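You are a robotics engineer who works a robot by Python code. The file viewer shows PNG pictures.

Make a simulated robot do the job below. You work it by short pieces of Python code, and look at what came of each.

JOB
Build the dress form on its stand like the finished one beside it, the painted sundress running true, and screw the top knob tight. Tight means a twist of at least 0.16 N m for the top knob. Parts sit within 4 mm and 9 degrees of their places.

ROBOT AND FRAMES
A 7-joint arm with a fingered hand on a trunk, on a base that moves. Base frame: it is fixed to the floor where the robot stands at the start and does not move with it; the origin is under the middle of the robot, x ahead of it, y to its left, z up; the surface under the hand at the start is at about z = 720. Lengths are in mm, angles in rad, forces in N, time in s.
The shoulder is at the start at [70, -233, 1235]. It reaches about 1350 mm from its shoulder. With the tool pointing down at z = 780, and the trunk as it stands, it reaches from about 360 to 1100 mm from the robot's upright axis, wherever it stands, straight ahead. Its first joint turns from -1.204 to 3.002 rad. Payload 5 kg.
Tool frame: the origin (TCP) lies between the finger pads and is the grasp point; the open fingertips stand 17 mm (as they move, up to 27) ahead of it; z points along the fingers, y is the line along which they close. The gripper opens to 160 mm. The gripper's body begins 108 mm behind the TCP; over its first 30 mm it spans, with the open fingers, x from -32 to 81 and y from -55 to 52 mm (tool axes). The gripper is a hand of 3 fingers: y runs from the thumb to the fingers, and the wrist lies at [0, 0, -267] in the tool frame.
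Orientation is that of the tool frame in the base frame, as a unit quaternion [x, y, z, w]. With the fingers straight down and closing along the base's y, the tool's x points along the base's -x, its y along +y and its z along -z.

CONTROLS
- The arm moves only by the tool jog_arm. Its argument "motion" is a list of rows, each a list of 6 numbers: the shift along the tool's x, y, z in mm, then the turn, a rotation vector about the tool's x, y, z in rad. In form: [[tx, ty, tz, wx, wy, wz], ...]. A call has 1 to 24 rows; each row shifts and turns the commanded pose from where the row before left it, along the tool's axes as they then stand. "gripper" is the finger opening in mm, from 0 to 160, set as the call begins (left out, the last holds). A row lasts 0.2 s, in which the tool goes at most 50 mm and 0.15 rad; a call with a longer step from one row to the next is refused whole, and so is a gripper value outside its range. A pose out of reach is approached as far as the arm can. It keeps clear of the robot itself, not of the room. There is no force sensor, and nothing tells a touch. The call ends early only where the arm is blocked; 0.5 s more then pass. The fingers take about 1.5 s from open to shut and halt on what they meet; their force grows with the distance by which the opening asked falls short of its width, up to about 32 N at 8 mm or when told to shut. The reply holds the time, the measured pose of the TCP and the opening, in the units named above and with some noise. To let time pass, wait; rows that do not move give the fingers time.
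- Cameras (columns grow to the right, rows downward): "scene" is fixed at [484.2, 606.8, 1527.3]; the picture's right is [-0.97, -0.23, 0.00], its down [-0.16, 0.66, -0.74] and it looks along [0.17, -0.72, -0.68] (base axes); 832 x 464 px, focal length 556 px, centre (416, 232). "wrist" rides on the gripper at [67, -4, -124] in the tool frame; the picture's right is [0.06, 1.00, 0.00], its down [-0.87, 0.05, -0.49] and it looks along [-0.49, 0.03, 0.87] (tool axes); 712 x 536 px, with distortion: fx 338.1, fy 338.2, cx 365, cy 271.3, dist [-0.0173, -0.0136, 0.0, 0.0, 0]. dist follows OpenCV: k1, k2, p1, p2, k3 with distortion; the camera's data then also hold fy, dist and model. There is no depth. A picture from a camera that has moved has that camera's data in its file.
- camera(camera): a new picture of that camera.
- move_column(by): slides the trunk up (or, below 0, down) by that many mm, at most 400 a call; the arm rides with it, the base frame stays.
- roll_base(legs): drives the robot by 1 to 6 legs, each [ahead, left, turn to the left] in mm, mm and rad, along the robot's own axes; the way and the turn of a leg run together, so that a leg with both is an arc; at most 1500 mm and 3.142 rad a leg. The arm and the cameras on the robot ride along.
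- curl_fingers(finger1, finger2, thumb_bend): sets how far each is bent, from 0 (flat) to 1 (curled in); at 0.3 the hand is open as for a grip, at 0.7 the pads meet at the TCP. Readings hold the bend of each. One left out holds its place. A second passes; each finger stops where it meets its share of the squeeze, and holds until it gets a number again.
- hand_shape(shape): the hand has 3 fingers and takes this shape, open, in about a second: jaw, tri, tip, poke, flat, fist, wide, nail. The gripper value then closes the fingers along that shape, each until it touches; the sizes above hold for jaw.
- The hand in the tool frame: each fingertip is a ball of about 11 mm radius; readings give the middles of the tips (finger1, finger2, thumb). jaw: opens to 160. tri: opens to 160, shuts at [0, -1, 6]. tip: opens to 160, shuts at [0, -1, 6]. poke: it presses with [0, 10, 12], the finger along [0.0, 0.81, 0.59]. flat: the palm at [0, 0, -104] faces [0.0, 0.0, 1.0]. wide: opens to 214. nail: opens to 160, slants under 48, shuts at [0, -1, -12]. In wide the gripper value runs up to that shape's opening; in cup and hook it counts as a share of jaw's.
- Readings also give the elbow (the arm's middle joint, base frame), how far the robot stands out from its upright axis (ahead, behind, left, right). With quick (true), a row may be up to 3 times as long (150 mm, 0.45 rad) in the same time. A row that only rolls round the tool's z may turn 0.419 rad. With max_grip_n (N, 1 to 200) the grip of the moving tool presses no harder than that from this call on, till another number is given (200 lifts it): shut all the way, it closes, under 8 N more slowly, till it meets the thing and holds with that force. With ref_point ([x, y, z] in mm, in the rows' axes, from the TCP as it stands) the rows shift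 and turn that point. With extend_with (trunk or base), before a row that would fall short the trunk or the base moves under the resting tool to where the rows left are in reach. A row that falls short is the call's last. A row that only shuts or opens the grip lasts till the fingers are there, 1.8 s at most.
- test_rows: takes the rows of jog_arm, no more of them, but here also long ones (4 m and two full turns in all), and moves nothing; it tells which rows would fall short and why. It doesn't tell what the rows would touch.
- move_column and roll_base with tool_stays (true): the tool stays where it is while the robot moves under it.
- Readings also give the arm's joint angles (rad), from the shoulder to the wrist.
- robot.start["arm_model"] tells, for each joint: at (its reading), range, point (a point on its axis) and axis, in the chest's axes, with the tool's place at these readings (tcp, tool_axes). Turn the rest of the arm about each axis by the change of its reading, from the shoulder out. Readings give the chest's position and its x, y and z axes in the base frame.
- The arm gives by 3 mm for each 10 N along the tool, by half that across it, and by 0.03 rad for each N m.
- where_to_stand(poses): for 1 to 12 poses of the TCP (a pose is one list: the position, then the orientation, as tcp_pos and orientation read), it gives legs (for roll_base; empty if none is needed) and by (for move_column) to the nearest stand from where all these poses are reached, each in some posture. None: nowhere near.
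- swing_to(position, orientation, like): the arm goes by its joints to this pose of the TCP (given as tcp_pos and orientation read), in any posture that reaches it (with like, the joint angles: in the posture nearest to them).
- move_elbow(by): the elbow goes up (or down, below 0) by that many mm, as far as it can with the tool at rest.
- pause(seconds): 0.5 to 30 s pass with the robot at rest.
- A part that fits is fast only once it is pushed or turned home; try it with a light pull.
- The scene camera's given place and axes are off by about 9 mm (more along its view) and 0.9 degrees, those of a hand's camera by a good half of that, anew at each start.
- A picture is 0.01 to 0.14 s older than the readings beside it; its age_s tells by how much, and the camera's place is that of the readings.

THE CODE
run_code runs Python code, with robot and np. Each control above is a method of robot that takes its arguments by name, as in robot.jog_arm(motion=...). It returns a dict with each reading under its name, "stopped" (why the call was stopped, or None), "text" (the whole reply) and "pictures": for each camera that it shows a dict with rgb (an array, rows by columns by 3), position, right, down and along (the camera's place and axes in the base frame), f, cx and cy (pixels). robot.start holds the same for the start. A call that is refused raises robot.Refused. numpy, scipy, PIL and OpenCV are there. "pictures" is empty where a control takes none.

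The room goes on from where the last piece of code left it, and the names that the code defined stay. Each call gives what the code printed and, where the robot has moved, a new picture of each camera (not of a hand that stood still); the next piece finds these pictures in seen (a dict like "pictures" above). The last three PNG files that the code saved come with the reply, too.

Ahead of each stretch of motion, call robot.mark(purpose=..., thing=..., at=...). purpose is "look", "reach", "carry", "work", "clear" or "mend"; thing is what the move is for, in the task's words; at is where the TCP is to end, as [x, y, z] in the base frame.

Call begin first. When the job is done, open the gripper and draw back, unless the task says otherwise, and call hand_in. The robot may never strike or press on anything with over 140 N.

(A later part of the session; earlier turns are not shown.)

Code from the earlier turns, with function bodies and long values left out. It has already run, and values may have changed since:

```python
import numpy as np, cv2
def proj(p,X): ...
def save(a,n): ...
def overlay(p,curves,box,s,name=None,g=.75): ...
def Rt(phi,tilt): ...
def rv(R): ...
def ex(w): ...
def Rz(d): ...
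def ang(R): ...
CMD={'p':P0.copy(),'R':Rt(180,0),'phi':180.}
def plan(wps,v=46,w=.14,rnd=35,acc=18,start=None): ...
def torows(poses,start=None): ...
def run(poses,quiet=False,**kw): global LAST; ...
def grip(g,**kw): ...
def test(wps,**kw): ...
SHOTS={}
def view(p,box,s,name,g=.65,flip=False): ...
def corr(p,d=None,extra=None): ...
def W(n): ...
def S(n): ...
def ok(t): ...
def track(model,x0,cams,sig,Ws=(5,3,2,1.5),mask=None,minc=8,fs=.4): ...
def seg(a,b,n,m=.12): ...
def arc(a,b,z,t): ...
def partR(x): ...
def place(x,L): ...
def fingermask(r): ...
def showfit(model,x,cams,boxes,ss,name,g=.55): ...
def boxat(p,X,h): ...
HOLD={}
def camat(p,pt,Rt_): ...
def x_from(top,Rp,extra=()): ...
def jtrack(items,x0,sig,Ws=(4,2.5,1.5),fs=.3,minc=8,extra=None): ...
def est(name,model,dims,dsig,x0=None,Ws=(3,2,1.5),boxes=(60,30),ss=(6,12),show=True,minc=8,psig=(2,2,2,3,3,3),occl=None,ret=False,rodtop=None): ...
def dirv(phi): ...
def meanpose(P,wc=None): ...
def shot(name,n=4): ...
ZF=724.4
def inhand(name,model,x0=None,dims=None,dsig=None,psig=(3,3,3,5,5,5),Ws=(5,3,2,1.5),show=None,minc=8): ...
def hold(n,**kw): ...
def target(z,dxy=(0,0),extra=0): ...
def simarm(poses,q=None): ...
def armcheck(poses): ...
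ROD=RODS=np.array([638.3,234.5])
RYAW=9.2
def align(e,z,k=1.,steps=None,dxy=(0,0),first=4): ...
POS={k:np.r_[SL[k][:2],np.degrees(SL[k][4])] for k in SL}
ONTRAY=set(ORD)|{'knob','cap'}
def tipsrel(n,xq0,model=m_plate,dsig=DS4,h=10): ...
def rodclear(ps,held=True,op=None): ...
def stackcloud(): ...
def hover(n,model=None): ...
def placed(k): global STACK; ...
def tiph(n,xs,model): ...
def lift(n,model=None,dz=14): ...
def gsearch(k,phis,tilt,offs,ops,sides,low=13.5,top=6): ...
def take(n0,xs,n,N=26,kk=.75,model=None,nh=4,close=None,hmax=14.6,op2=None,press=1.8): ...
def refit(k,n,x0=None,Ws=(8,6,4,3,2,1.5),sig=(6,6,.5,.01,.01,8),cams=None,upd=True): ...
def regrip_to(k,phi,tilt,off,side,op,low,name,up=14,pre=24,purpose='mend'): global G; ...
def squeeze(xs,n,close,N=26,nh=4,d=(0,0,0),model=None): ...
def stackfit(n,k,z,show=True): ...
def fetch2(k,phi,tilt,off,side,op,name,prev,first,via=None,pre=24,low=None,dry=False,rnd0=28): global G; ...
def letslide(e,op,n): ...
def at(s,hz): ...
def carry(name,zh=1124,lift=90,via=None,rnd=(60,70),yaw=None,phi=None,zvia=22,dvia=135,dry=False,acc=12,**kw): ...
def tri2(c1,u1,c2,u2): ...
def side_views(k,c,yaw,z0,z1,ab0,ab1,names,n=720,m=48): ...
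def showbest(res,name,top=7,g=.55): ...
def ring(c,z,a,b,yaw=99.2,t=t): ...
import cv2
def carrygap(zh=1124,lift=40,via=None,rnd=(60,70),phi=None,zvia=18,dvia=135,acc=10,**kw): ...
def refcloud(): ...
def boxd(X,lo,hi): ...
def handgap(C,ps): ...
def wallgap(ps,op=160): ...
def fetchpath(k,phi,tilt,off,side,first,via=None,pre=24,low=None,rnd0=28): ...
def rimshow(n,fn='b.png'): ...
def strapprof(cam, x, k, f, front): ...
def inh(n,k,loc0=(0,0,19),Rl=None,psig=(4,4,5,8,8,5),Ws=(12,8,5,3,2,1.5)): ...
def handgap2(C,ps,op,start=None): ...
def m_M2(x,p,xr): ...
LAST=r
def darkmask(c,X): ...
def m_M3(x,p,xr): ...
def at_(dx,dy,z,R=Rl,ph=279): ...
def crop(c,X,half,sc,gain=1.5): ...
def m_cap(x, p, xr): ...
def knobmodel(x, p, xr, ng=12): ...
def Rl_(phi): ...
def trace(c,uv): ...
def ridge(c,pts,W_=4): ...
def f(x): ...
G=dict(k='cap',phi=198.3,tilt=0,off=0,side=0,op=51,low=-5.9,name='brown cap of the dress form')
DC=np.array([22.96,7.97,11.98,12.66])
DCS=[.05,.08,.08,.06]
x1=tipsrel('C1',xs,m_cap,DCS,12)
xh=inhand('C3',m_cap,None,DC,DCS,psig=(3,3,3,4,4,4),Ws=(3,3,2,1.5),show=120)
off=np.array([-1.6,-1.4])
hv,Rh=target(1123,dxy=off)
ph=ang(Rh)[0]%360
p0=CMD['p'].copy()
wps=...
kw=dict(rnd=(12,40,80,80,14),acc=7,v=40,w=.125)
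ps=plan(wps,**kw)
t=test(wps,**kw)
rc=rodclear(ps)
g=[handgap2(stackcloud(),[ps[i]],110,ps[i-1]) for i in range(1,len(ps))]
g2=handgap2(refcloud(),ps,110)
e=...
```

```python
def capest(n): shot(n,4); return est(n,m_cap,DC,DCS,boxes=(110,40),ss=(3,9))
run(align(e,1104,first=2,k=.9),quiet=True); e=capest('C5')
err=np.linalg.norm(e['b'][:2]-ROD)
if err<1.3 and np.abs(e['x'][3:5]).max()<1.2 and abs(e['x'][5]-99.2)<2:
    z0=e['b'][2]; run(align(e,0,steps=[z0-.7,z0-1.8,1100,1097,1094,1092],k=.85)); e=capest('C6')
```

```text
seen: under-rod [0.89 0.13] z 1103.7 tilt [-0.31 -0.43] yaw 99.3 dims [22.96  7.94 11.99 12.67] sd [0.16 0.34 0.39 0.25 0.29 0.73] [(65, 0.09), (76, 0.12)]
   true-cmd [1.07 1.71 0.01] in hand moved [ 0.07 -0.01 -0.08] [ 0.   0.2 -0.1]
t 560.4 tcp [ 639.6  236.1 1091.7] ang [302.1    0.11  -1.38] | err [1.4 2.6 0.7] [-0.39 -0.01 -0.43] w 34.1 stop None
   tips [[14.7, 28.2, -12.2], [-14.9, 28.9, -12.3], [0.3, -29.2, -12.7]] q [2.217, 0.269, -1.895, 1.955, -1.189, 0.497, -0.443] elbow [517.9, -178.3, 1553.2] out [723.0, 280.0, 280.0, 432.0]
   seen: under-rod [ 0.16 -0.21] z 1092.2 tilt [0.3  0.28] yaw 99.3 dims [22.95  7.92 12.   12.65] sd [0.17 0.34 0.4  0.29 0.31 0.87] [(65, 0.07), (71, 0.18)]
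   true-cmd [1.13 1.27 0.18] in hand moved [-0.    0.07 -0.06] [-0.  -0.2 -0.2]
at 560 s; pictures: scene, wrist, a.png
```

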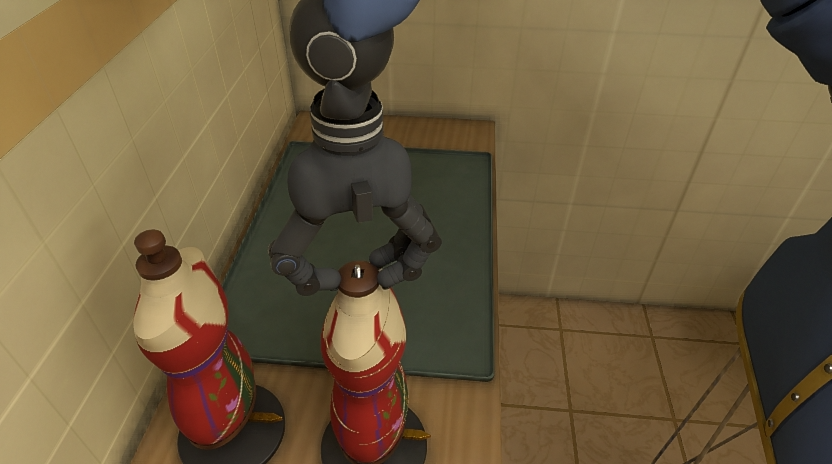

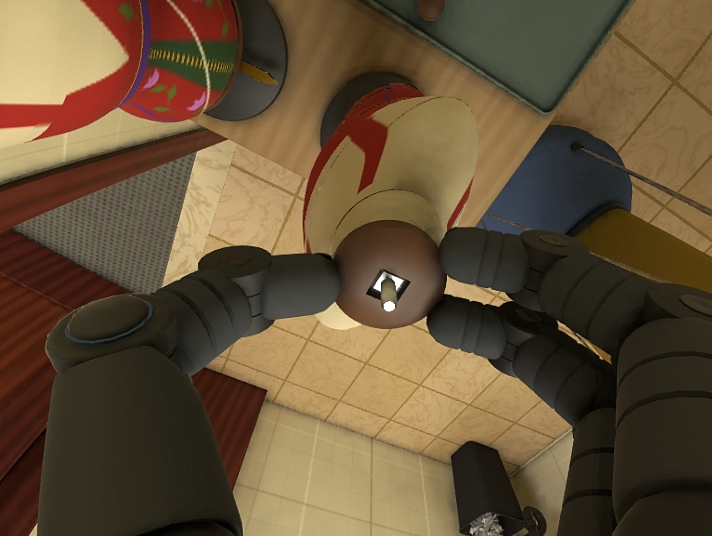

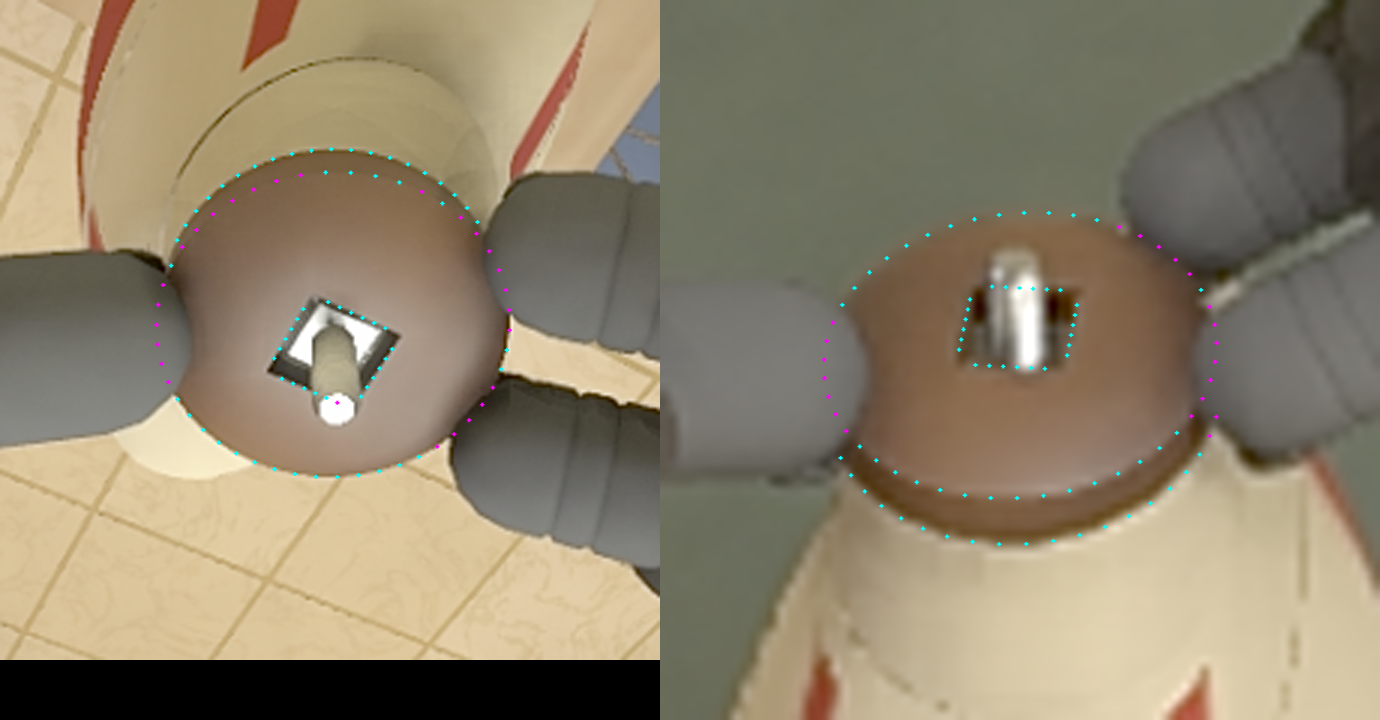

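```python
run([(CMD['p']-[0,0,1.4],CMD['R'],CMD['phi'])],quiet=True)
robot.mark(purpose='clear',thing=G['name'],at=CMD['p'].tolist()); grip(49); shot('C7',4)
cams=[W('C7'),S('C7')]; xcap,inf=track(m_cap,np.r_[ROD,1102.4,0,0,99.2,DC],cams,np.r_[1,1,2,1,1,2,DCS],Ws=(4,3,2,1.5),mask=fingermask(LAST)); print(xcap.round(2),inf)
showfit(m_cap,xcap,cams,[boxat(cams[0],xcap[:3],100),boxat(cams[1],xcap[:3],36)],[3.5,10],'a.png')
G=dict(k='knob',name='top knob'); gR=Rt(295,0); gp=np.r_[POS['knob'][:2],ZF+22.3-12]
wps=[(CMD['p']+dirv(300)*50+[0,0,30],Rt(301,0),301),(np.array([684,70,1085.]),Rt(298,0),298),(gp+[2,-8,110],gR,295),(gp+[0,0,28],gR,295)]
ps=plan(wps,rnd=[22,70,35],acc=14); armcheck(ps); t=robot.test_rows(motion=torows(ps)); g=[handgap2(stackcloud(),[ps[i]],110,ps[i-1]) for i in range(1,len(ps))]; g2=handgap2(refcloud(),ps,120)
print(len(ps),t['text'].split('\n')[0],'stack gap (box)',g,'ref',g2,[np.round(p[0]).tolist() for p in ps[:6]]); print(np.round(simarm(ps)[-1][1]))
```

```text
t 562.1 tcp [ 639.   234.6 1089.8] ang [302.1    0.11  -1.38] | err [0.8 1.1 0.2] [-0.39 -0.01 -0.43] w 49.3 stop None
   tips [[15.7, 33.9, -11.0], [-15.3, 34.9, -10.2], [-0.1, -35.6, -12.6]] q [2.213, 0.269, -1.895, 1.957, -1.189, 0.494, -0.442] elbow [516.5, -178.9, 1555.6] out [726.0, 280.0, 280.0, 432.0]
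[ 637.86  234.07 1102.25    0.18    0.15   99.25   22.97    7.89   11.99   12.69] {'n': 170, 'med': 0.17, 'sd': array([0.05, 0.05, 0.13, 0.24, 0.27, 0.82, 0.03, 0.15, 0.07, 0.06])}
   wrist/forearm axis to rod [155. 155.] to finished form 253 joint margin 0.23 last q [ 1.83  0.42 -2.19  1.95 -1.01  0.04 -0.55]
13 every row is in reach stack gap (box) [0, 2, 28, 34, 53, 62, 61, 31, 29, 25, 22, 21] ref 94 [[644.0, 223.0, 1097.0], [656.0, 202.0, 1111.0], [668.0, 164.0, 1112.0], [675.0, 121.0, 1099.0], [681.0, 85.0, 1072.0], [683.0, 72.0, 1029.0]]
[[  75.   23. 1234.]
 [  75.  -65. 1234.]
 [ 223. -135. 1273.]
 [ 588. -269. 1347.]
 [ 675.   84. 1124.]
 [ 679.   83. 1030.]
 [ 679.   83.  975.]]
at 562 s; pictures: scene, wrist, a.png
```

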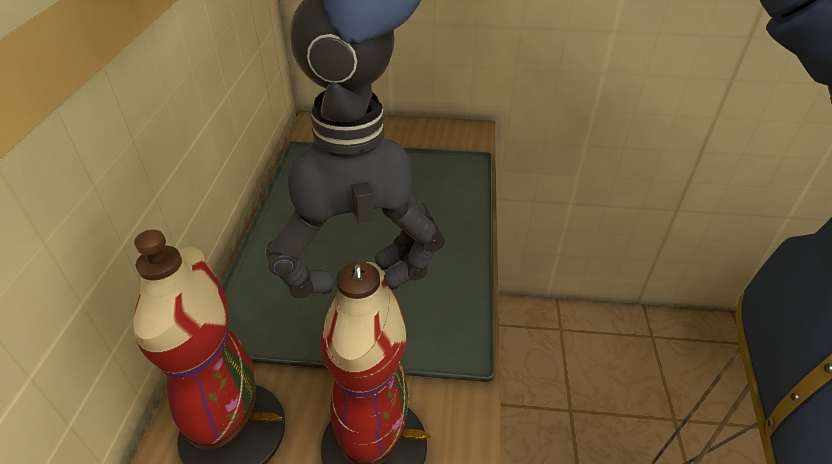

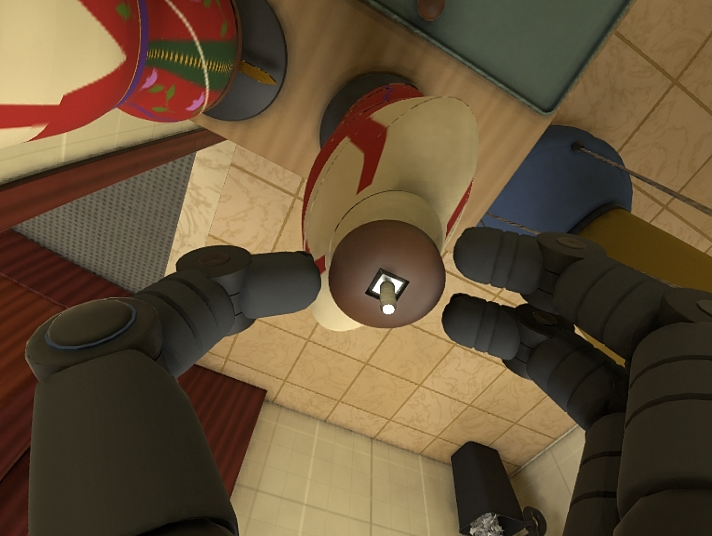

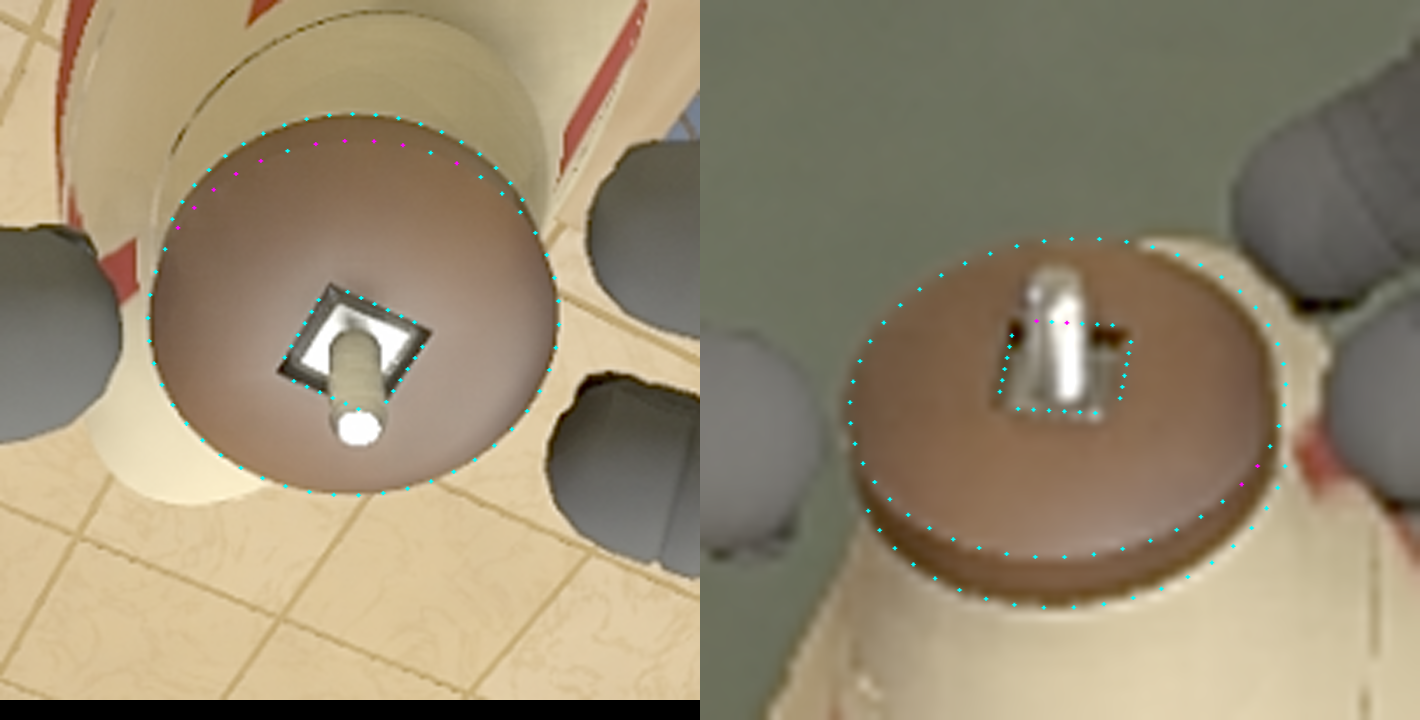

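```python
STACK=1102.3
robot.mark(purpose='reach',thing=G['name'],at=gp.tolist()); run(ps); shot('K0',4); w=W('K0')
print('pose-cmd',(meanpose(SHOTS['K0'][0])[0]-CMD['p']).round(2)); view(w,(250,170,520,380),4.5,'b.png')
best=[]
for yw in (-10,0,10):
    x,inf=track(knobmodel,np.r_[678.6,83.4,ZF,0,0,yw,9.4,14.4,17.5,28],[w],np.r_[4,4,1,.01,.01,10,.3,.3,1,1],Ws=(10,7,5,3,2,1.5),mask=fingermask(LAST)); best.append((inf['n'],inf['med'],x)); print(inf['n'],inf['med'],x.round(1))
xk=min(best,key=lambda a:a[1]-a[0]/200)[2]; xk,inf=track(knobmodel,xk,[w],np.r_[4,4,1,.01,.01,10,.3,.3,1,1],Ws=(2,1.5),mask=fingermask(LAST)); showfit(knobmodel,xk,[w],[(300,190,470,340)],[6],'a.png')
```

```text
t 565.2 tcp [678.6  85.3 763.5] ang [294.49  -0.48   0.1 ] | err [0.  1.9 0.8] [-0.47 -0.11 -0.5 ] w 49.1 stop None
   tips [[15.2, 35.3, -10.8], [-15.3, 34.9, -10.2], [0.1, -36.4, -12.5]] q [1.838, 0.414, -2.196, 1.946, -1.018, 0.042, -0.531] elbow [588.4, -258.1, 1354.3] out [771.0, 280.0, 280.0, 528.0]
pose-cmd [-0.52  0.57  0.38]
39 0.14 [678.5  82.7 724.5   0.    0.  -10.2   9.4  14.8  17.9  27.8]
39 0.14 [678.5  82.7 724.5   0.    0.  -10.1   9.4  14.8  17.9  27.8]
39 0.14 [678.5  82.7 724.5   0.    0.   19.8   9.4  14.8  17.9  27.8]
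at 565 s; pictures: scene, wrist, b.png, a.png
```

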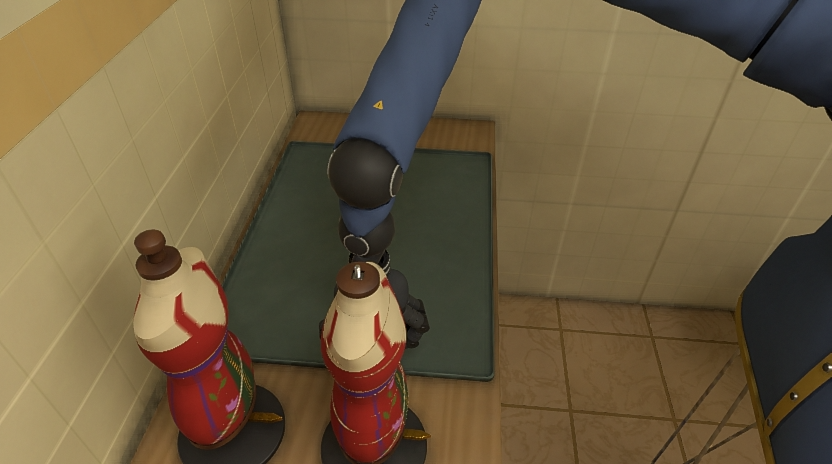

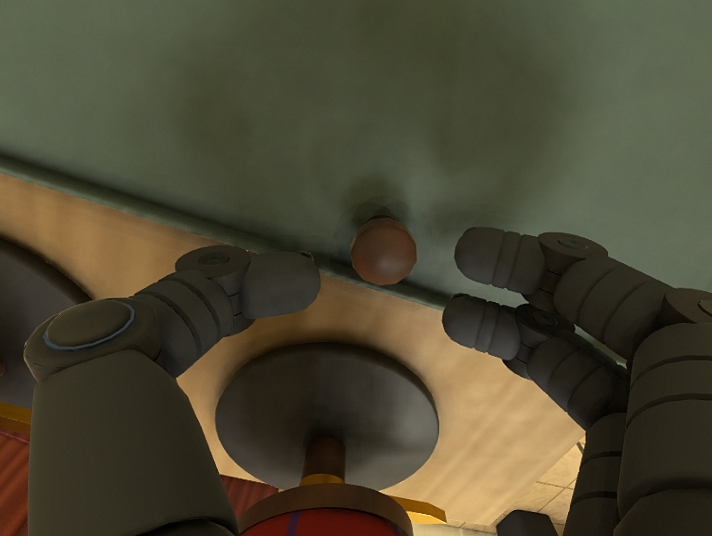

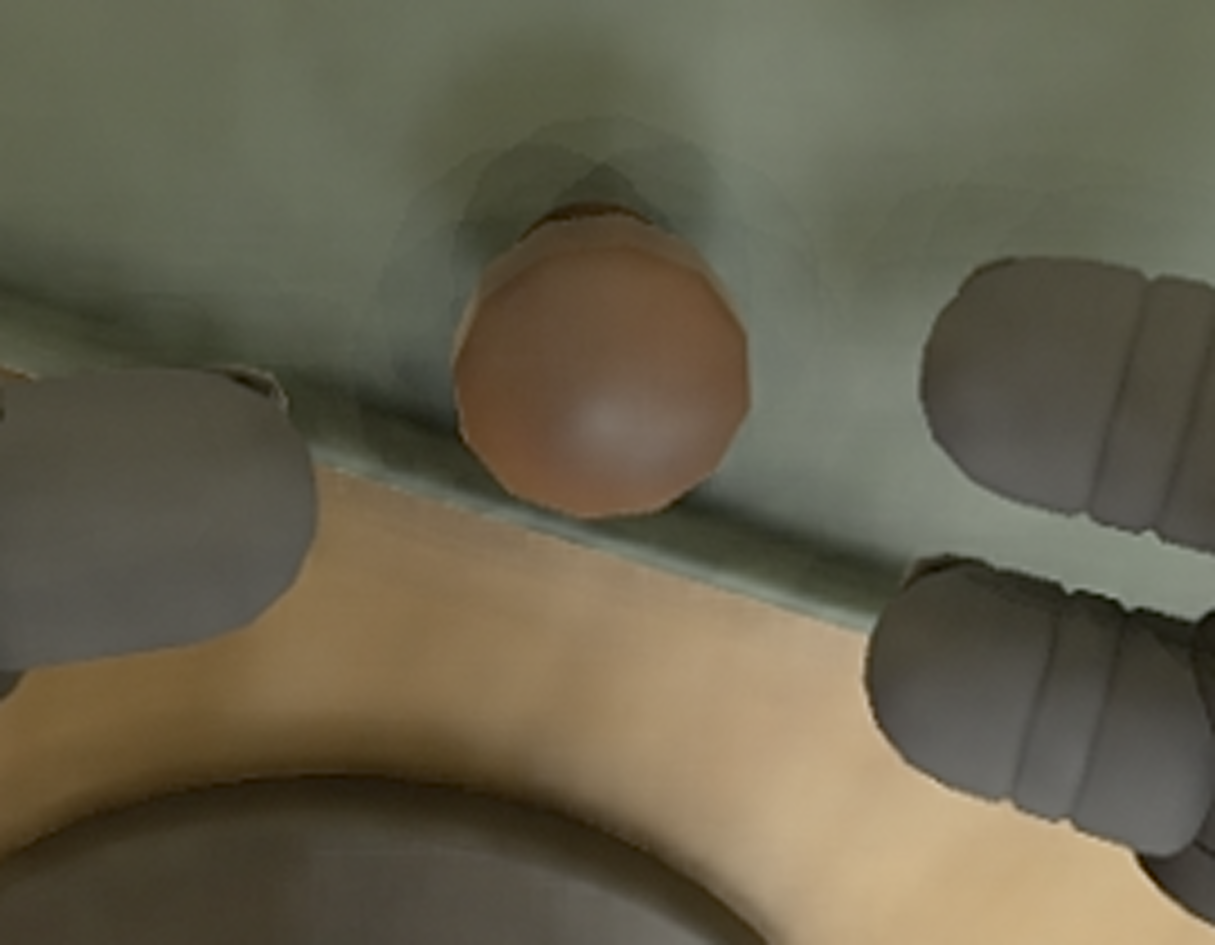

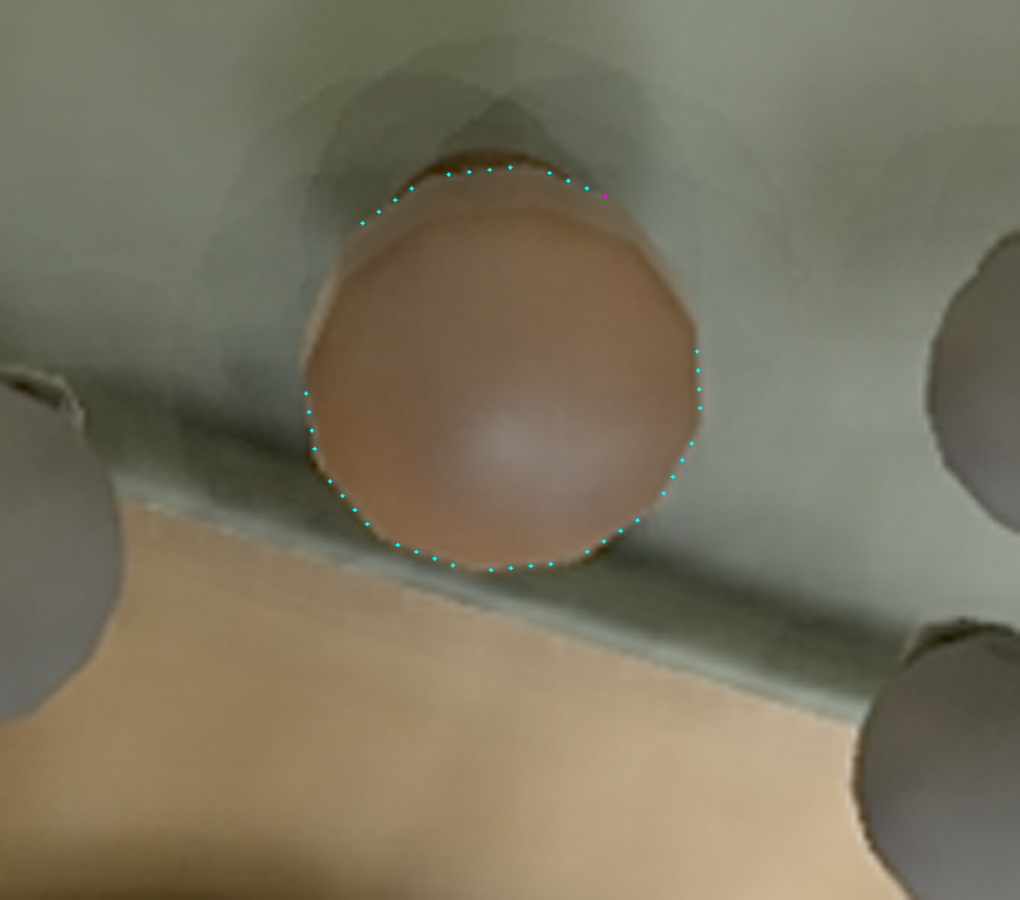

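```python
def knobmodel(x,p,xr,ng=12,near=True,stem=True):
    rs,Rh,z1,z2=x[6:10]; c=partR(xr).T@(p['position']-xr[:3]); a=np.arctan2(c[1],c[0]); rho=np.hypot(c[0],c[1]); L=[]
    th=np.arange(ng+1)*2*np.pi/ng; V=np.c_[np.cos(th),np.sin(th),0*th]; el=np.degrees(np.arctan2(c[2]-xr[9],rho)); fs=[]
    for i in range(ng):
        m_=(V[i]+V[i+1])/2; n=m_/np.linalg.norm(m_); f=(c-m_*xr[7])@n/np.linalg.norm(c); fs.append(f)
        if f>.1: L.append(seg(V[i]*Rh+[0,0,z1],V[i+1]*Rh+[0,0,z1],4,.2))
        if (f<-.03 and (el>38 or f>-.55)) or (near and f>.15 and np.linalg.norm(c)<220): L.append(seg(V[i]*Rh+[0,0,z2],V[i+1]*Rh+[0,0,z2],4,.2))
    if el<60:
        for i in range(ng):
            if fs[i]*fs[i-1]<0: L.append(seg(V[i]*Rh+[0,0,z1],V[i]*Rh+[0,0,z2],5,.15))
    def free(X0):
        ok_=np.ones(len(X0),bool)
        for z in (xr[8],xr[9]): q=X0+(c-X0)*((z-X0[:,2])/(c[2]-X0[:,2]))[:,None]; ok_&=np.hypot(q[:,0],q[:,1])>xr[7]+.6
        return ok_
    if stem and rho>xr[6]*1.5:
        da=np.arccos(xr[6]/rho); t=a+np.linspace(-da,da,18)*.9; X0,_=arc(xr[6],xr[6],0,t); vis=free(X0)
        if vis.any(): L.append(arc(rs,rs,0,t[vis]))
        for sg in (-1,1):
            u_=np.array([np.cos(a+sg*da),np.sin(a+sg*da),0]); zz=np.linspace(1,16,8); vis=free(u_*xr[6]+np.c_[0*zz,0*zz,zz])
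            if vis.any(): L.append((u_*rs+np.c_[0*zz,0*zz,zz][vis],np.tile([0,0,1.],(vis.sum(),1))))
    return place(x,L)
for n,cams in (('tray K0',[W('K0')]),('tray r3',[W('r3')]),('tray r7',[W('r7')]),('tray N3',[W('N3')])):
    x,inf=track(knobmodel,np.r_[678.6,83,ZF,0,0,-10,9.6,14.9,18,28],cams,np.r_[4,4,3,.01,.01,10,1,.02,2,2],Ws=(8,5,3,2,1.5)); print(n,x.round(2),inf['n'],inf['med'])
best=[]
for yw in (0,10,20):
    cams=[W('J4'),S('J3')]; x,inf=track(knobmodel,np.r_[856,263,1102.3,0,0,yw,9.6,14.9,18,28],cams,np.r_[6,6,4,.01,.01,10,1,1,2,2],Ws=(8,5,3,2,1.5)); best.append((inf['med'],x)); print('model',x.round(2),inf['n'],inf['med'])
xr_=min(best,key=lambda a:a[0])[1]; xr_,inf=track(knobmodel,xr_,cams,np.r_[6,6,4,.01,.01,10,1,1,2,2],Ws=(2,1.5))
showfit(knobmodel,xr_,cams,[boxat(cams[0],xr_[:3]+[0,0,12],50),boxat(cams[1],xr_[:3]+[0,0,12],36)],[7,10],'a.png')
xc_,inf=track(m_cap,np.r_[xr_[:2],1102.3,0,0,9,DC],cams,np.r_[2,2,4,.01,.01,.01,DCS],Ws=(5,3,2,1.5),mask=lambda c,X:np.hypot(*(X[:,:2]-xr_[:2]).T)>15); print('model cap',xc_.round(2),inf['n'],inf['med'])
```

```text
tray K0 [678.83  82.38 725.32   0.     0.   -10.32   9.52  14.9   18.79  27.36] 61 0.18
tray r3 [674.35  79.59 717.25   0.     0.   -10.55   9.94  14.9   18.63  30.32] 74 0.26
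tray r7 [675.39  80.11 718.01   0.     0.    -9.04  10.    14.9   18.43  30.22] 84 0.28
tray N3 [682.5   86.83 721.05  -0.    -0.    -6.98   9.51  14.9   18.54  29.41] 63 0.15
model [ 857.89  261.02 1101.05    0.      0.      8.52    9.34   14.78   19.06   28.7 ] 142 0.16
model [ 857.89  261.02 1101.05    0.      0.      8.86    9.34   14.77   19.02   28.72] 141 0.15
model [ 857.89  261.02 1101.05    0.      0.      8.87    9.34   14.78   19.04   28.71] 142 0.16
model cap [ 858.06  260.84 1101.69    0.     -0.      9.     22.98    7.98   11.98   12.66] 125 0.2
at 565 s; pictures: a.png
```

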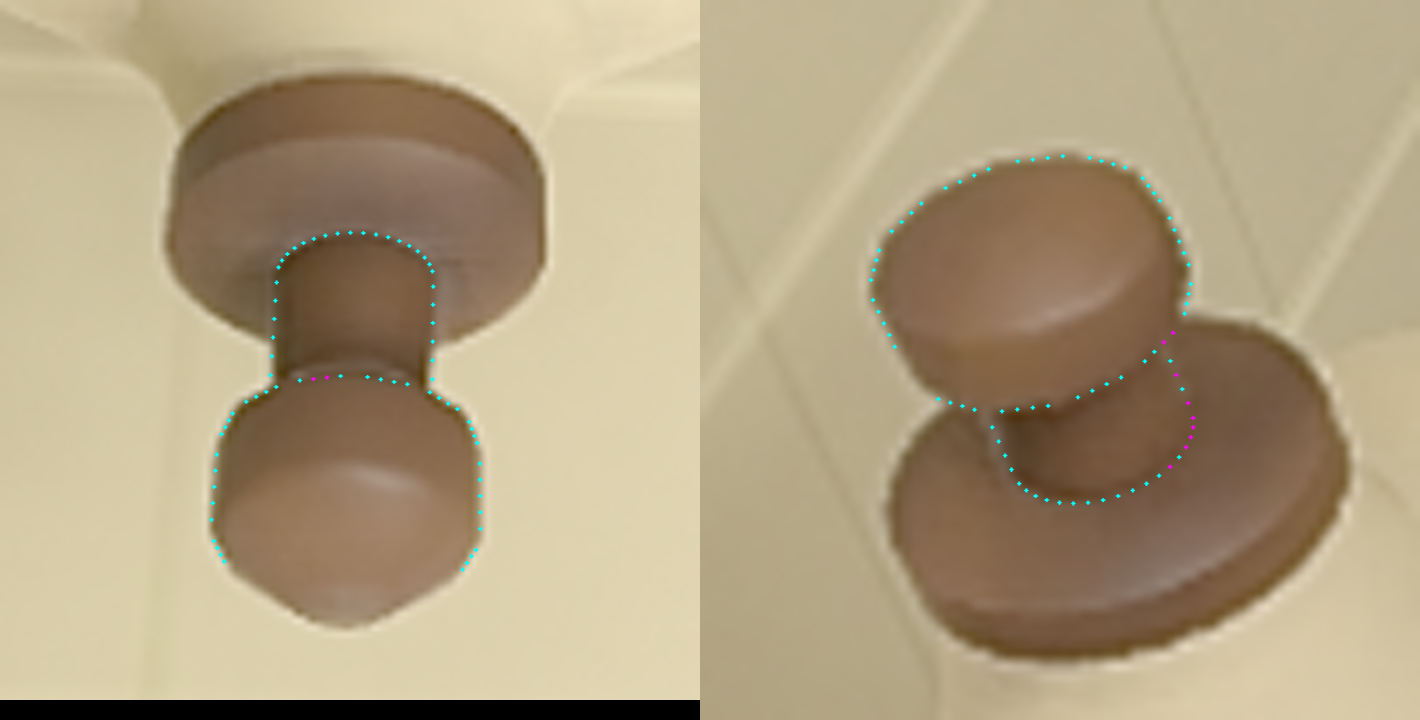

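```python
DK=np.array([9.35,14.75,18.4,28.3]); DKS=[.1,.08,.2,.2]
xk,inf=track(knobmodel,np.r_[678.6,82.8,ZF,0,0,-10.2,DK],[W('K0')],np.r_[4,4,1,.05,.05,5,DKS],Ws=(4,3,2,1.5),mask=fingermask(LAST)); print(xk.round(2),inf['n'],inf['med'])
pm,Rm=meanpose(SHOTS['K0'][0]); ep=pm-CMD['p']; eR=rv(Rm@CMD['R'].T); ph=295; gR=ex(-eR*.8)@Rt(ph,0)
gp=np.r_[xk[:2],xk[2]+11.1]-dirv(205)*2.0-ep*.9
h=CMD['p'][2]-gp[2]; lat=gp-CMD['p']; lat[2]=0; print(lat,h)
run([(CMD['p']+lat*a-[0,0,h*b],gR,ph) for a,b in ((.6,.12),(1,.38),(1,.7),(1,.92),(1,1))],gripper=36); shot('K1',3)
def knobrel(n,x0,sig=(3,3,2,.5,.5,6),Ws=(4,3,2,1.5),cams=None,show=True):
    cams=cams or [W(n)]; r=SHOTS[n][0]['r']; x,inf=track(knobmodel,x0,cams,np.r_[sig,DKS],Ws=Ws,mask=fingermask(r)); p_,R_=meanpose(SHOTS[n][0]); Rp=partR(x)
    print(n,x[:6].round(2),inf['n'],inf['med'],'head in tool',(R_.T@(x[:3]+Rp[:,2]*23.3-p_)).round(2),'tips',np.array(r['fingertips']).round(1).tolist())
    if show: showfit(knobmodel,x,cams,[boxat(c,x[:3]+[0,0,18],hh) for c,hh in zip(cams,(85,34))],[4,10][:len(cams)],'a.png')
    return x
x1=knobrel('K1',xk)
```

```text
[678.74  82.46 724.66   0.     0.   -10.41   9.38  14.75  18.52  28.25] 57 0.15
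[ 2.429 -0.609  0.   ] 27.279103095380037
t 566.5 tcp [681.3  82.8 735.5] ang [295.01   0.13   0.22] | err [0.3 0.  0.1] [-0.29  0.24 -0.33] w 34.2 stop None
   tips [[15.3, 27.3, -11.5], [-14.2, 28.4, -11.7], [0.3, -30.5, -13.3]] q [1.801, 0.41, -2.217, 1.918, -0.986, 0.019, -0.564] elbow [588.3, -262.0, 1334.2] out [770.0, 280.0, 280.0, 527.0]
K1 [679.52  83.07 724.05  -0.08  -0.    -8.95] 72 0.19 head in tool [ -0.68   1.27 -11.79] tips [[15.3, 27.3, -11.5], [-14.2, 28.4, -11.7], [0.3, -30.5, -13.3]]
at 567 s; pictures: scene, wrist, a.png
```

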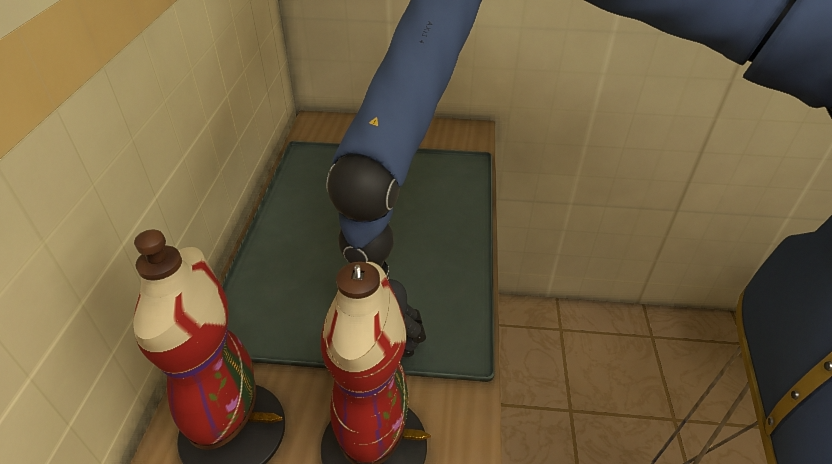

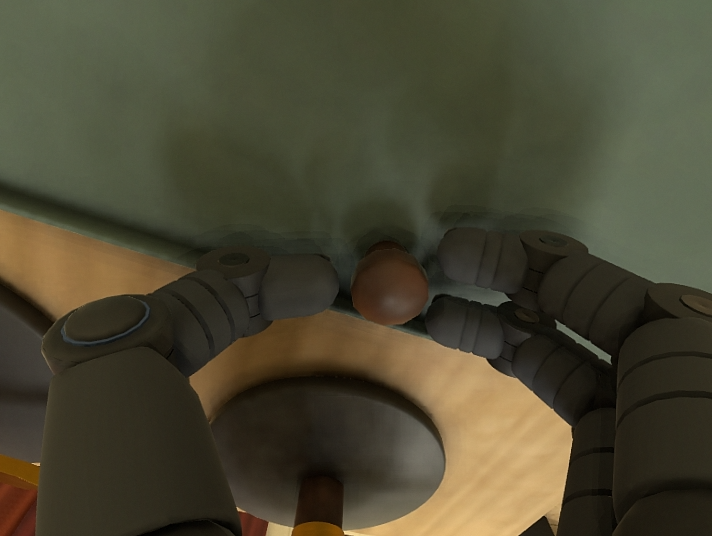

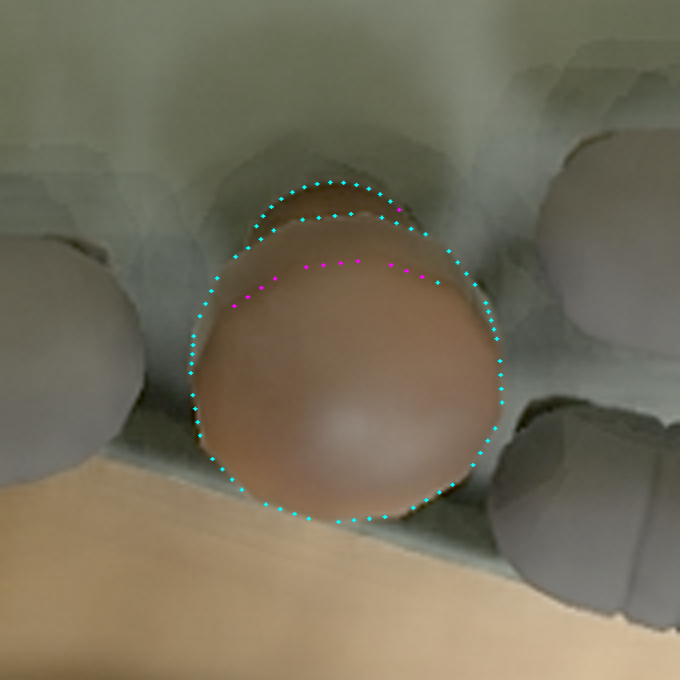

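```python
d=CMD['R']@np.array([-.6,-.3,.3])
run([(CMD['p']+d,CMD['R'],CMD['phi'])]*5,gripper=8,quiet=True); hold(1); shot('K2',3); x2=knobrel('K2',x1,sig=(3,3,1,3,3,8),show=False)
robot.mark(purpose='carry',thing=G['name'],at=[ROD[0],ROD[1],1125])
p_,R_=meanpose(SHOTS['K2'][0]); p0=CMD['p'].copy(); run([(p0+[0,0,z],CMD['R'],CMD['phi']) for z in (3,8,12)]); shot('K3',3)
x3=x2.copy(); x3[:3]+=meanpose(SHOTS['K3'][0])[0]-p_; x3=knobrel('K3',x3,sig=(3,3,2,3,3,8))
```

```text
t 568.6 tcp [682.2  83.  735.8] ang [295.01   0.13   0.22] | err [ 1.2 -0.5  0.7] [-0.29  0.24 -0.33] w 18.8 stop None
   tips [[15.1, 18.3, -12.6], [-14.5, 19.4, -11.3], [-0.2, -18.8, -15.5]] q [1.799, 0.41, -2.217, 1.916, -0.986, 0.019, -0.564] elbow [589.1, -257.8, 1332.9] out [766.0, 280.0, 280.0, 526.0]
K2 [679.23  82.51 724.75  -0.82  -3.35  -6.61] 55 0.25 head in tool [ -1.18   3.53 -12.62] tips [[15.1, 18.3, -12.6], [-14.5, 19.4, -11.3], [-0.2, -18.8, -15.5]]
t 569.7 tcp [681.7  83.2 747.6] ang [295.01   0.13   0.22] | err [ 0.7 -0.3  0.5] [-0.29  0.24 -0.33] w 18.8 stop None
   tips [[15.1, 18.3, -12.6], [-14.5, 19.4, -11.3], [-0.2, -18.8, -15.5]] q [1.813, 0.415, -2.208, 1.925, -0.997, 0.03, -0.56] elbow [587.7, -262.2, 1341.2] out [767.0, 280.0, 280.0, 529.0]
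K3 [679.16  83.26 736.7    0.28  -4.54  -7.7 ] 47 0.16 head in tool [ -1.59   3.67 -12.43] tips [[15.1, 18.3, -12.6], [-14.5, 19.4, -11.3], [-0.2, -18.8, -15.5]]
at 570 s; pictures: scene, wrist, a.png
```

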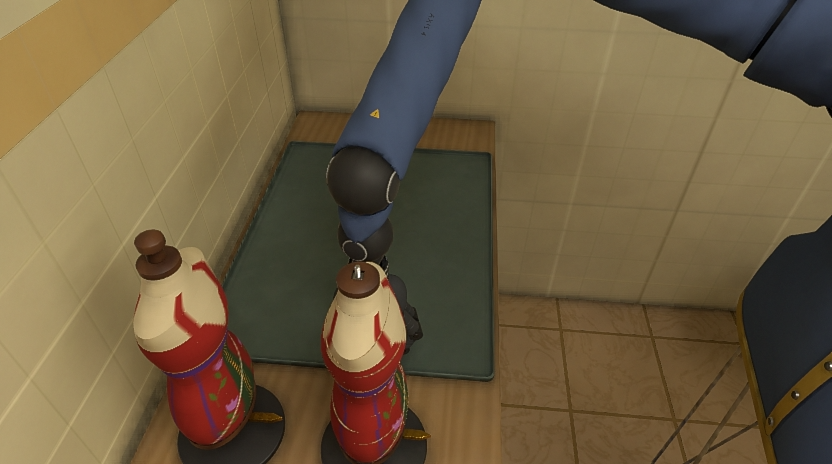

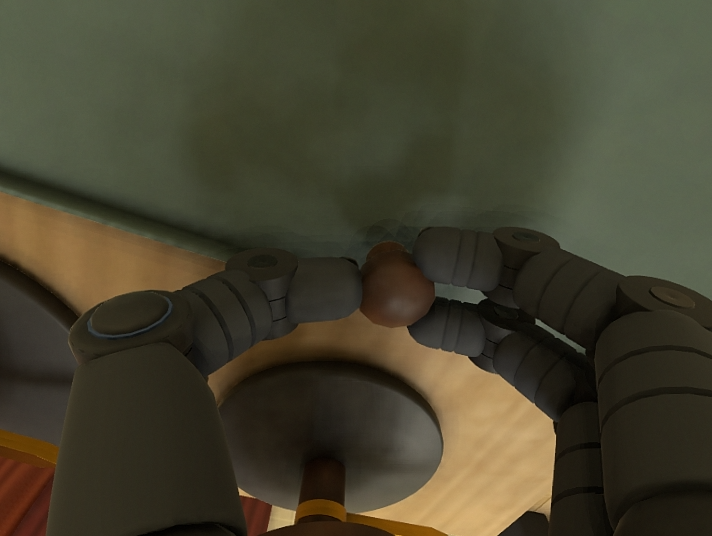

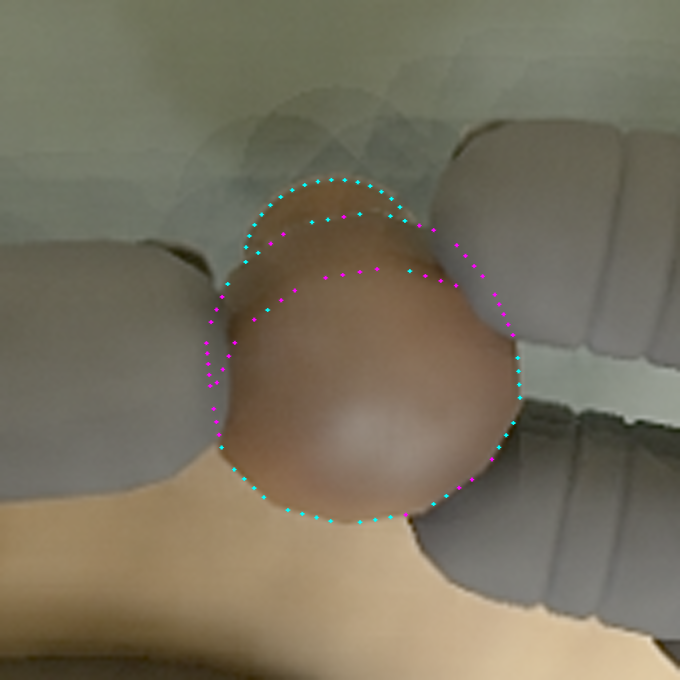

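```python
p_,R_=meanpose(SHOTS['K3'][0]); Rp=partR(x3); HOLD.clear(); HOLD.update(h=34,ab=(15,15),loc=R_.T@(x3[:3]-p_),R=R_.T@Rp)
def kpose(phi,z,dxy=(0,0)):
    """hand pose with the knob upright, its underside at z on the rod's axis, the hand's lean at phi"""
    ax=HOLD['R'][:,2]; v=np.cross(ax,[0,0,-1.]); Rc=ex(v/max(np.linalg.norm(v),1e-9)*np.arcsin(min(1,np.linalg.norm(v)))); R=Rt(phi,0)@Rc
    return np.r_[ROD+dxy,z]-R@HOLD['loc'],R,phi
hv,Rh,ph=kpose(440,1123,(-1.5,-1.8)); print(hv,ang(Rh),(Rh@HOLD['R'])[:,2],HOLD)
p0=CMD['p'].copy()
wps=[(p0+[2,-14,30],Rz(4)@CMD['R'],299),(np.array([692,30,900.]),kpose(345,0)[1],345),(np.array([676,75,1150.]),kpose(412,0)[1],412),(hv+[6,-24,12],Rh,ph),(hv,Rh,ph)]
kw=dict(rnd=(20,80,80,14),acc=10,v=44,w=.14)
ps=plan(wps,**kw); armcheck(ps); t=test(wps,**kw); rc=rodclear(ps,op=30); g=[handgap2(stackcloud(),[ps[i]],110,ps[i-1]) for i in range(1,len(ps))]; g2=handgap2(refcloud(),ps,110)
print(len(ps),rc,g,g2)
if ok(t) and min(r_[0] for r_ in rc)>7 and min(g)>8 and g2>30:
    run(ps); shot('K4',4); view(S('K4'),(300,190,420,310),8,'b.png')
```

```text
[ 634.346  234.34  1133.577] (np.float64(80.07045820534645), np.float64(1.8238646384269548), np.float64(4.424244445199712)) [-0.  0.  1.] {'h': 34, 'ab': (15, 15), 'loc': array([-0.849,  1.876, 10.786]), 'R': array([[ 0.54 , -0.841, -0.032],
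       [-0.838, -0.541,  0.077],
       [-0.082, -0.015, -0.997]])}
   wrist/forearm axis to rod [162. 162.] to finished form 254 joint margin 0.18 last q [ 2.45  0.18 -2.08  1.97 -0.99  0.61 -2.79]
23 every row is in reach
fingertips at the last pose, as now bent (base frame): [[656.0, 248.0, 1147.0], [651.0, 219.0, 1147.0], [616.0, 241.0, 1146.0]]
23 [(16.7, 22.8), (51.9, 20.0), (9.0, 22.8)] [29, 35, 39, 37, 35, 35, 36, 41, 38, 37, 37, 33, 27, 23, 27, 44, 45, 37, 33, 32, 27, 23] 105
t 574.7 tcp [ 635.2  236.4 1133.1] ang [79.45  2.2   4.44] | err [ 0.9  2.1 -0.5] [-0.37  0.05 -0.65] w 18.3 stop None
   tips [[14.0, 17.7, -12.5], [-15.9, 18.2, -12.7], [-0.8, -20.3, -14.0]] q [2.421, 0.18, -2.049, 1.96, -1.044, 0.599, -2.791] elbow [451.1, -127.5, 1645.1] out [718.0, 280.0, 280.0, 392.0]
at 575 s; pictures: scene, wrist, b.png
```

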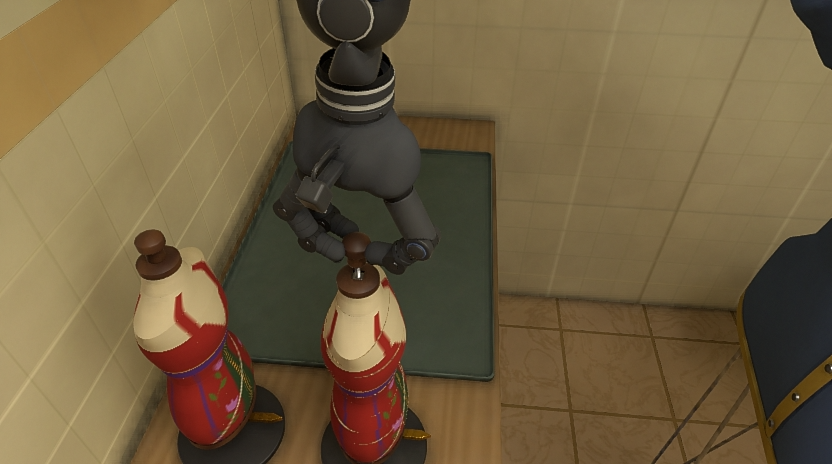

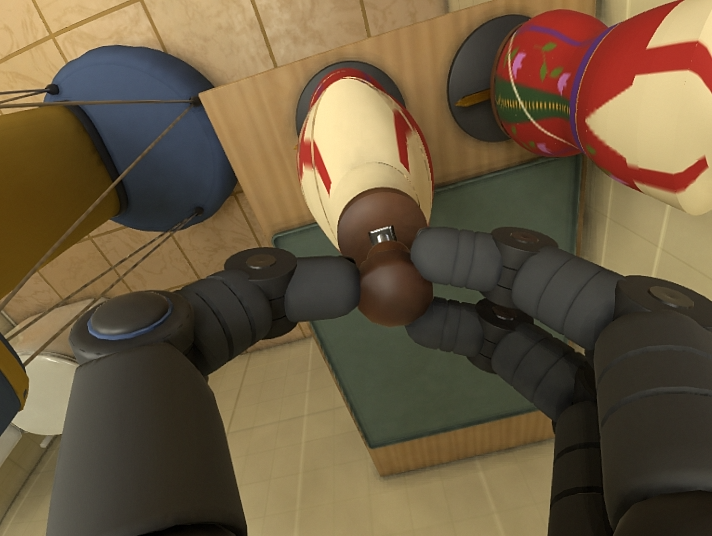

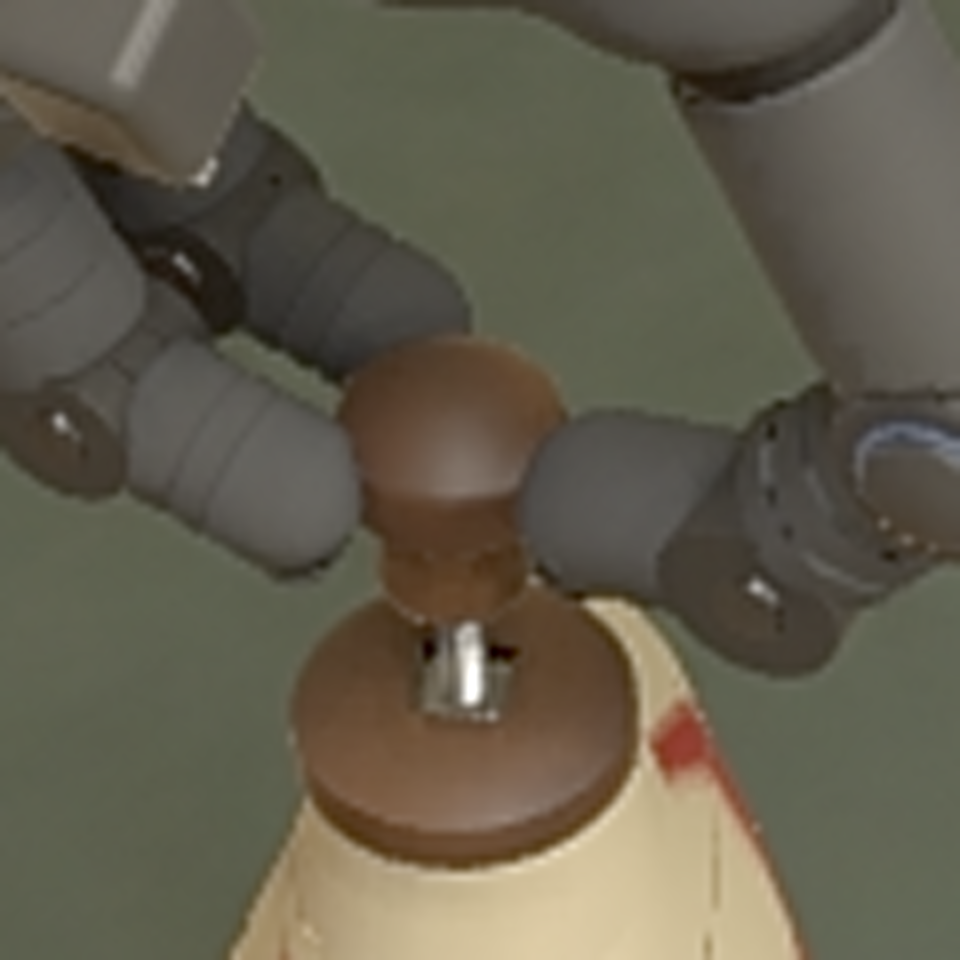

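```python
def greymask(c,X,dil=3):
    uv=proj(c,X); im=cv2.GaussianBlur(c['rgb'].astype(np.float32),(0,0),.7); sat=(im[...,0]-im[...,2])/(im[...,0]+6); rg=(im[...,0]-im[...,1])/(im[...,0]+6)
    g=(sat<.2)&(abs(rg)<.12)&(im[...,0]<130)&(im[...,1]<im[...,0]*1.04); g=cv2.morphologyEx(g.astype(np.uint8),cv2.MORPH_OPEN,np.ones((3,3),np.uint8))
    g=cv2.dilate(g,np.ones((dil,dil),np.uint8)); u_=np.clip(uv.round().astype(int),0,[im.shape[1]-1,im.shape[0]-1]); return g[u_[:,1],u_[:,0]]==0
def kest(n,x0=None,Ws=(3,2,1.5),psig=(2,2,2,3,3,6),show=True,minc=5):
    P,Sn=SHOTS[n]; mp=meanpose(P,(.25,.25,.5)); s=corr(Sn); T=np.array(P['r']['fingertips'])
    if x0 is None: x0=x_from(mp[0]+mp[1]@HOLD['loc'],mp[1]@HOLD['R'],DK)
    balls=[]
    for t in T:
        sg=np.sign(t[1])
        for d in (0,8,16,24,32): balls.append((mp[0]+mp[1]@(t+[0,sg*(d+1.2),-d*.25]),11.3 if d<20 else 13.5))
        for d in (15,30,45): balls.append((mp[0]+mp[1]@(t+[0,sg*(25+d*.7),-6-d*.7]),13))
    def fm(p,X):
        v=X-p['position']; L=np.linalg.norm(v,axis=1); v=v/L[:,None]; ok_=np.ones(len(X),bool)
        for c,rad in balls:
            d=c-p['position']; t=v@d; ok_&=~((np.linalg.norm(d-t[:,None]*v,axis=1)<rad)&(t<L+3))
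        return ok_
    def hid(c,X):
        ok_=fm(c,X); Rp=partR(x0); o=Rp.T@(c['position']-x0[:3]); v=(X-c['position'])@Rp
        for z,r_ in ((0,9.4),(9,9.4),(18,14.8),(23,14.8),(28,14.8),(32,7)):
            t=(z-o[2])/v[:,2]; q=o+v*t[:,None]; ok_&=~((t<1)&(np.hypot(q[:,0],q[:,1])<r_+1.2))
        return ok_&(np.hypot(*(X[:,:2]-ROD).T)>(0 if c is not s else 12))
    def tp(x): return mp[0]+x[10:13],ex(x[13:16])@mp[1]
    def wc_(x): return camat(P,*tp(x))
    def cp(x): return np.r_[x[16:19],0,0,x[19],DC]
    items=[lambda x,xr:(wc_(x),*knobmodel(x[:10],wc_(xr),xr[:10]),fm),lambda x,xr:(s,*knobmodel(x[:10],s,xr[:10]),fm),
           lambda x,xr:(wc_(x),*m_cap(cp(x),wc_(xr),cp(xr)),hid),lambda x,xr:(s,*m_cap(cp(x),s,cp(xr)),hid)]
    x,sd,inf=jtrack(items,np.r_[x0,np.zeros(6),xcap[:3],xcap[5]],np.r_[psig,DKS,[.8]*3,[.003]*3,.5,.5,.3,3],Ws=Ws,minc=minc)
    xp=x[:10]; Rp=partR(xp); p,R=tp(x)
    print(n,'knob-cap',(xp[:3]-x[16:19]).round(2),'z',xp[2].round(2),'tilt',xp[3:5].round(2),'yaw',xp[5].round(1),'sd',sd[:6].round(2),inf,'cap',x[16:20].round(2))
    print('   true-cmd',(p-P['cmd']['p']).round(2),'in hand',(R.T@(xp[:3]-p)).round(2),'moved',(R.T@(xp[:3]-p)-HOLD['loc']).round(2),np.degrees(rv(R.T@Rp@HOLD['R'].T)).round(1))
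    if show:
        cams=[wc_(x),s]; ims=[]
        for j,(c,hh,sc) in enumerate(zip(cams,(90,40),(4,9))):
            b=np.array(boxat(c,xp[:3]+[0,0,5],hh)); a=overlay(c,[],b,sc,None,.55)
            for D,X in ((jtrack.D[j],knobmodel(xp,c,xp)[0]),(jtrack.D[j+2],m_cap(cp(x),c,cp(x))[0])):
                for u_,gd in zip((proj(c,X)-b[:2]+.5)*sc-.5,D[2]): cv2.circle(a,tuple(np.round(u_*16).astype(int)),24,(0,255,255) if gd else (255,0,255),-1,cv2.LINE_AA,4)
            ims.append(a)
        H=max(a.shape[0] for a in ims); save(np.hstack([np.pad(a,((0,H-a.shape[0]),(0,0),(0,0))) for a in ims]),'a.png')
    return dict(x=xp,b=xp[:3],p=p,R=R,Rp=Rp,cap=x[16:20])
e=kest('K4')
```

```text
K4 knob-cap [-0.42  0.67 20.02] z 1122.12 tilt [ 0.57 -2.12] yaw 135.8 sd [0.16 0.35 0.42 0.37 0.29 1.1 ] [(72, 0.26), (61, 0.33), (63, 0.14), (60, 0.18)] cap [ 638.54  234.32 1102.1    99.84]
   true-cmd [ 1.05  1.3  -0.56] in hand [ 0.25  1.94 11.07] moved [1.1  0.07 0.29] [-1.9  1.2  1.1]
at 575 s; pictures: a.png
```

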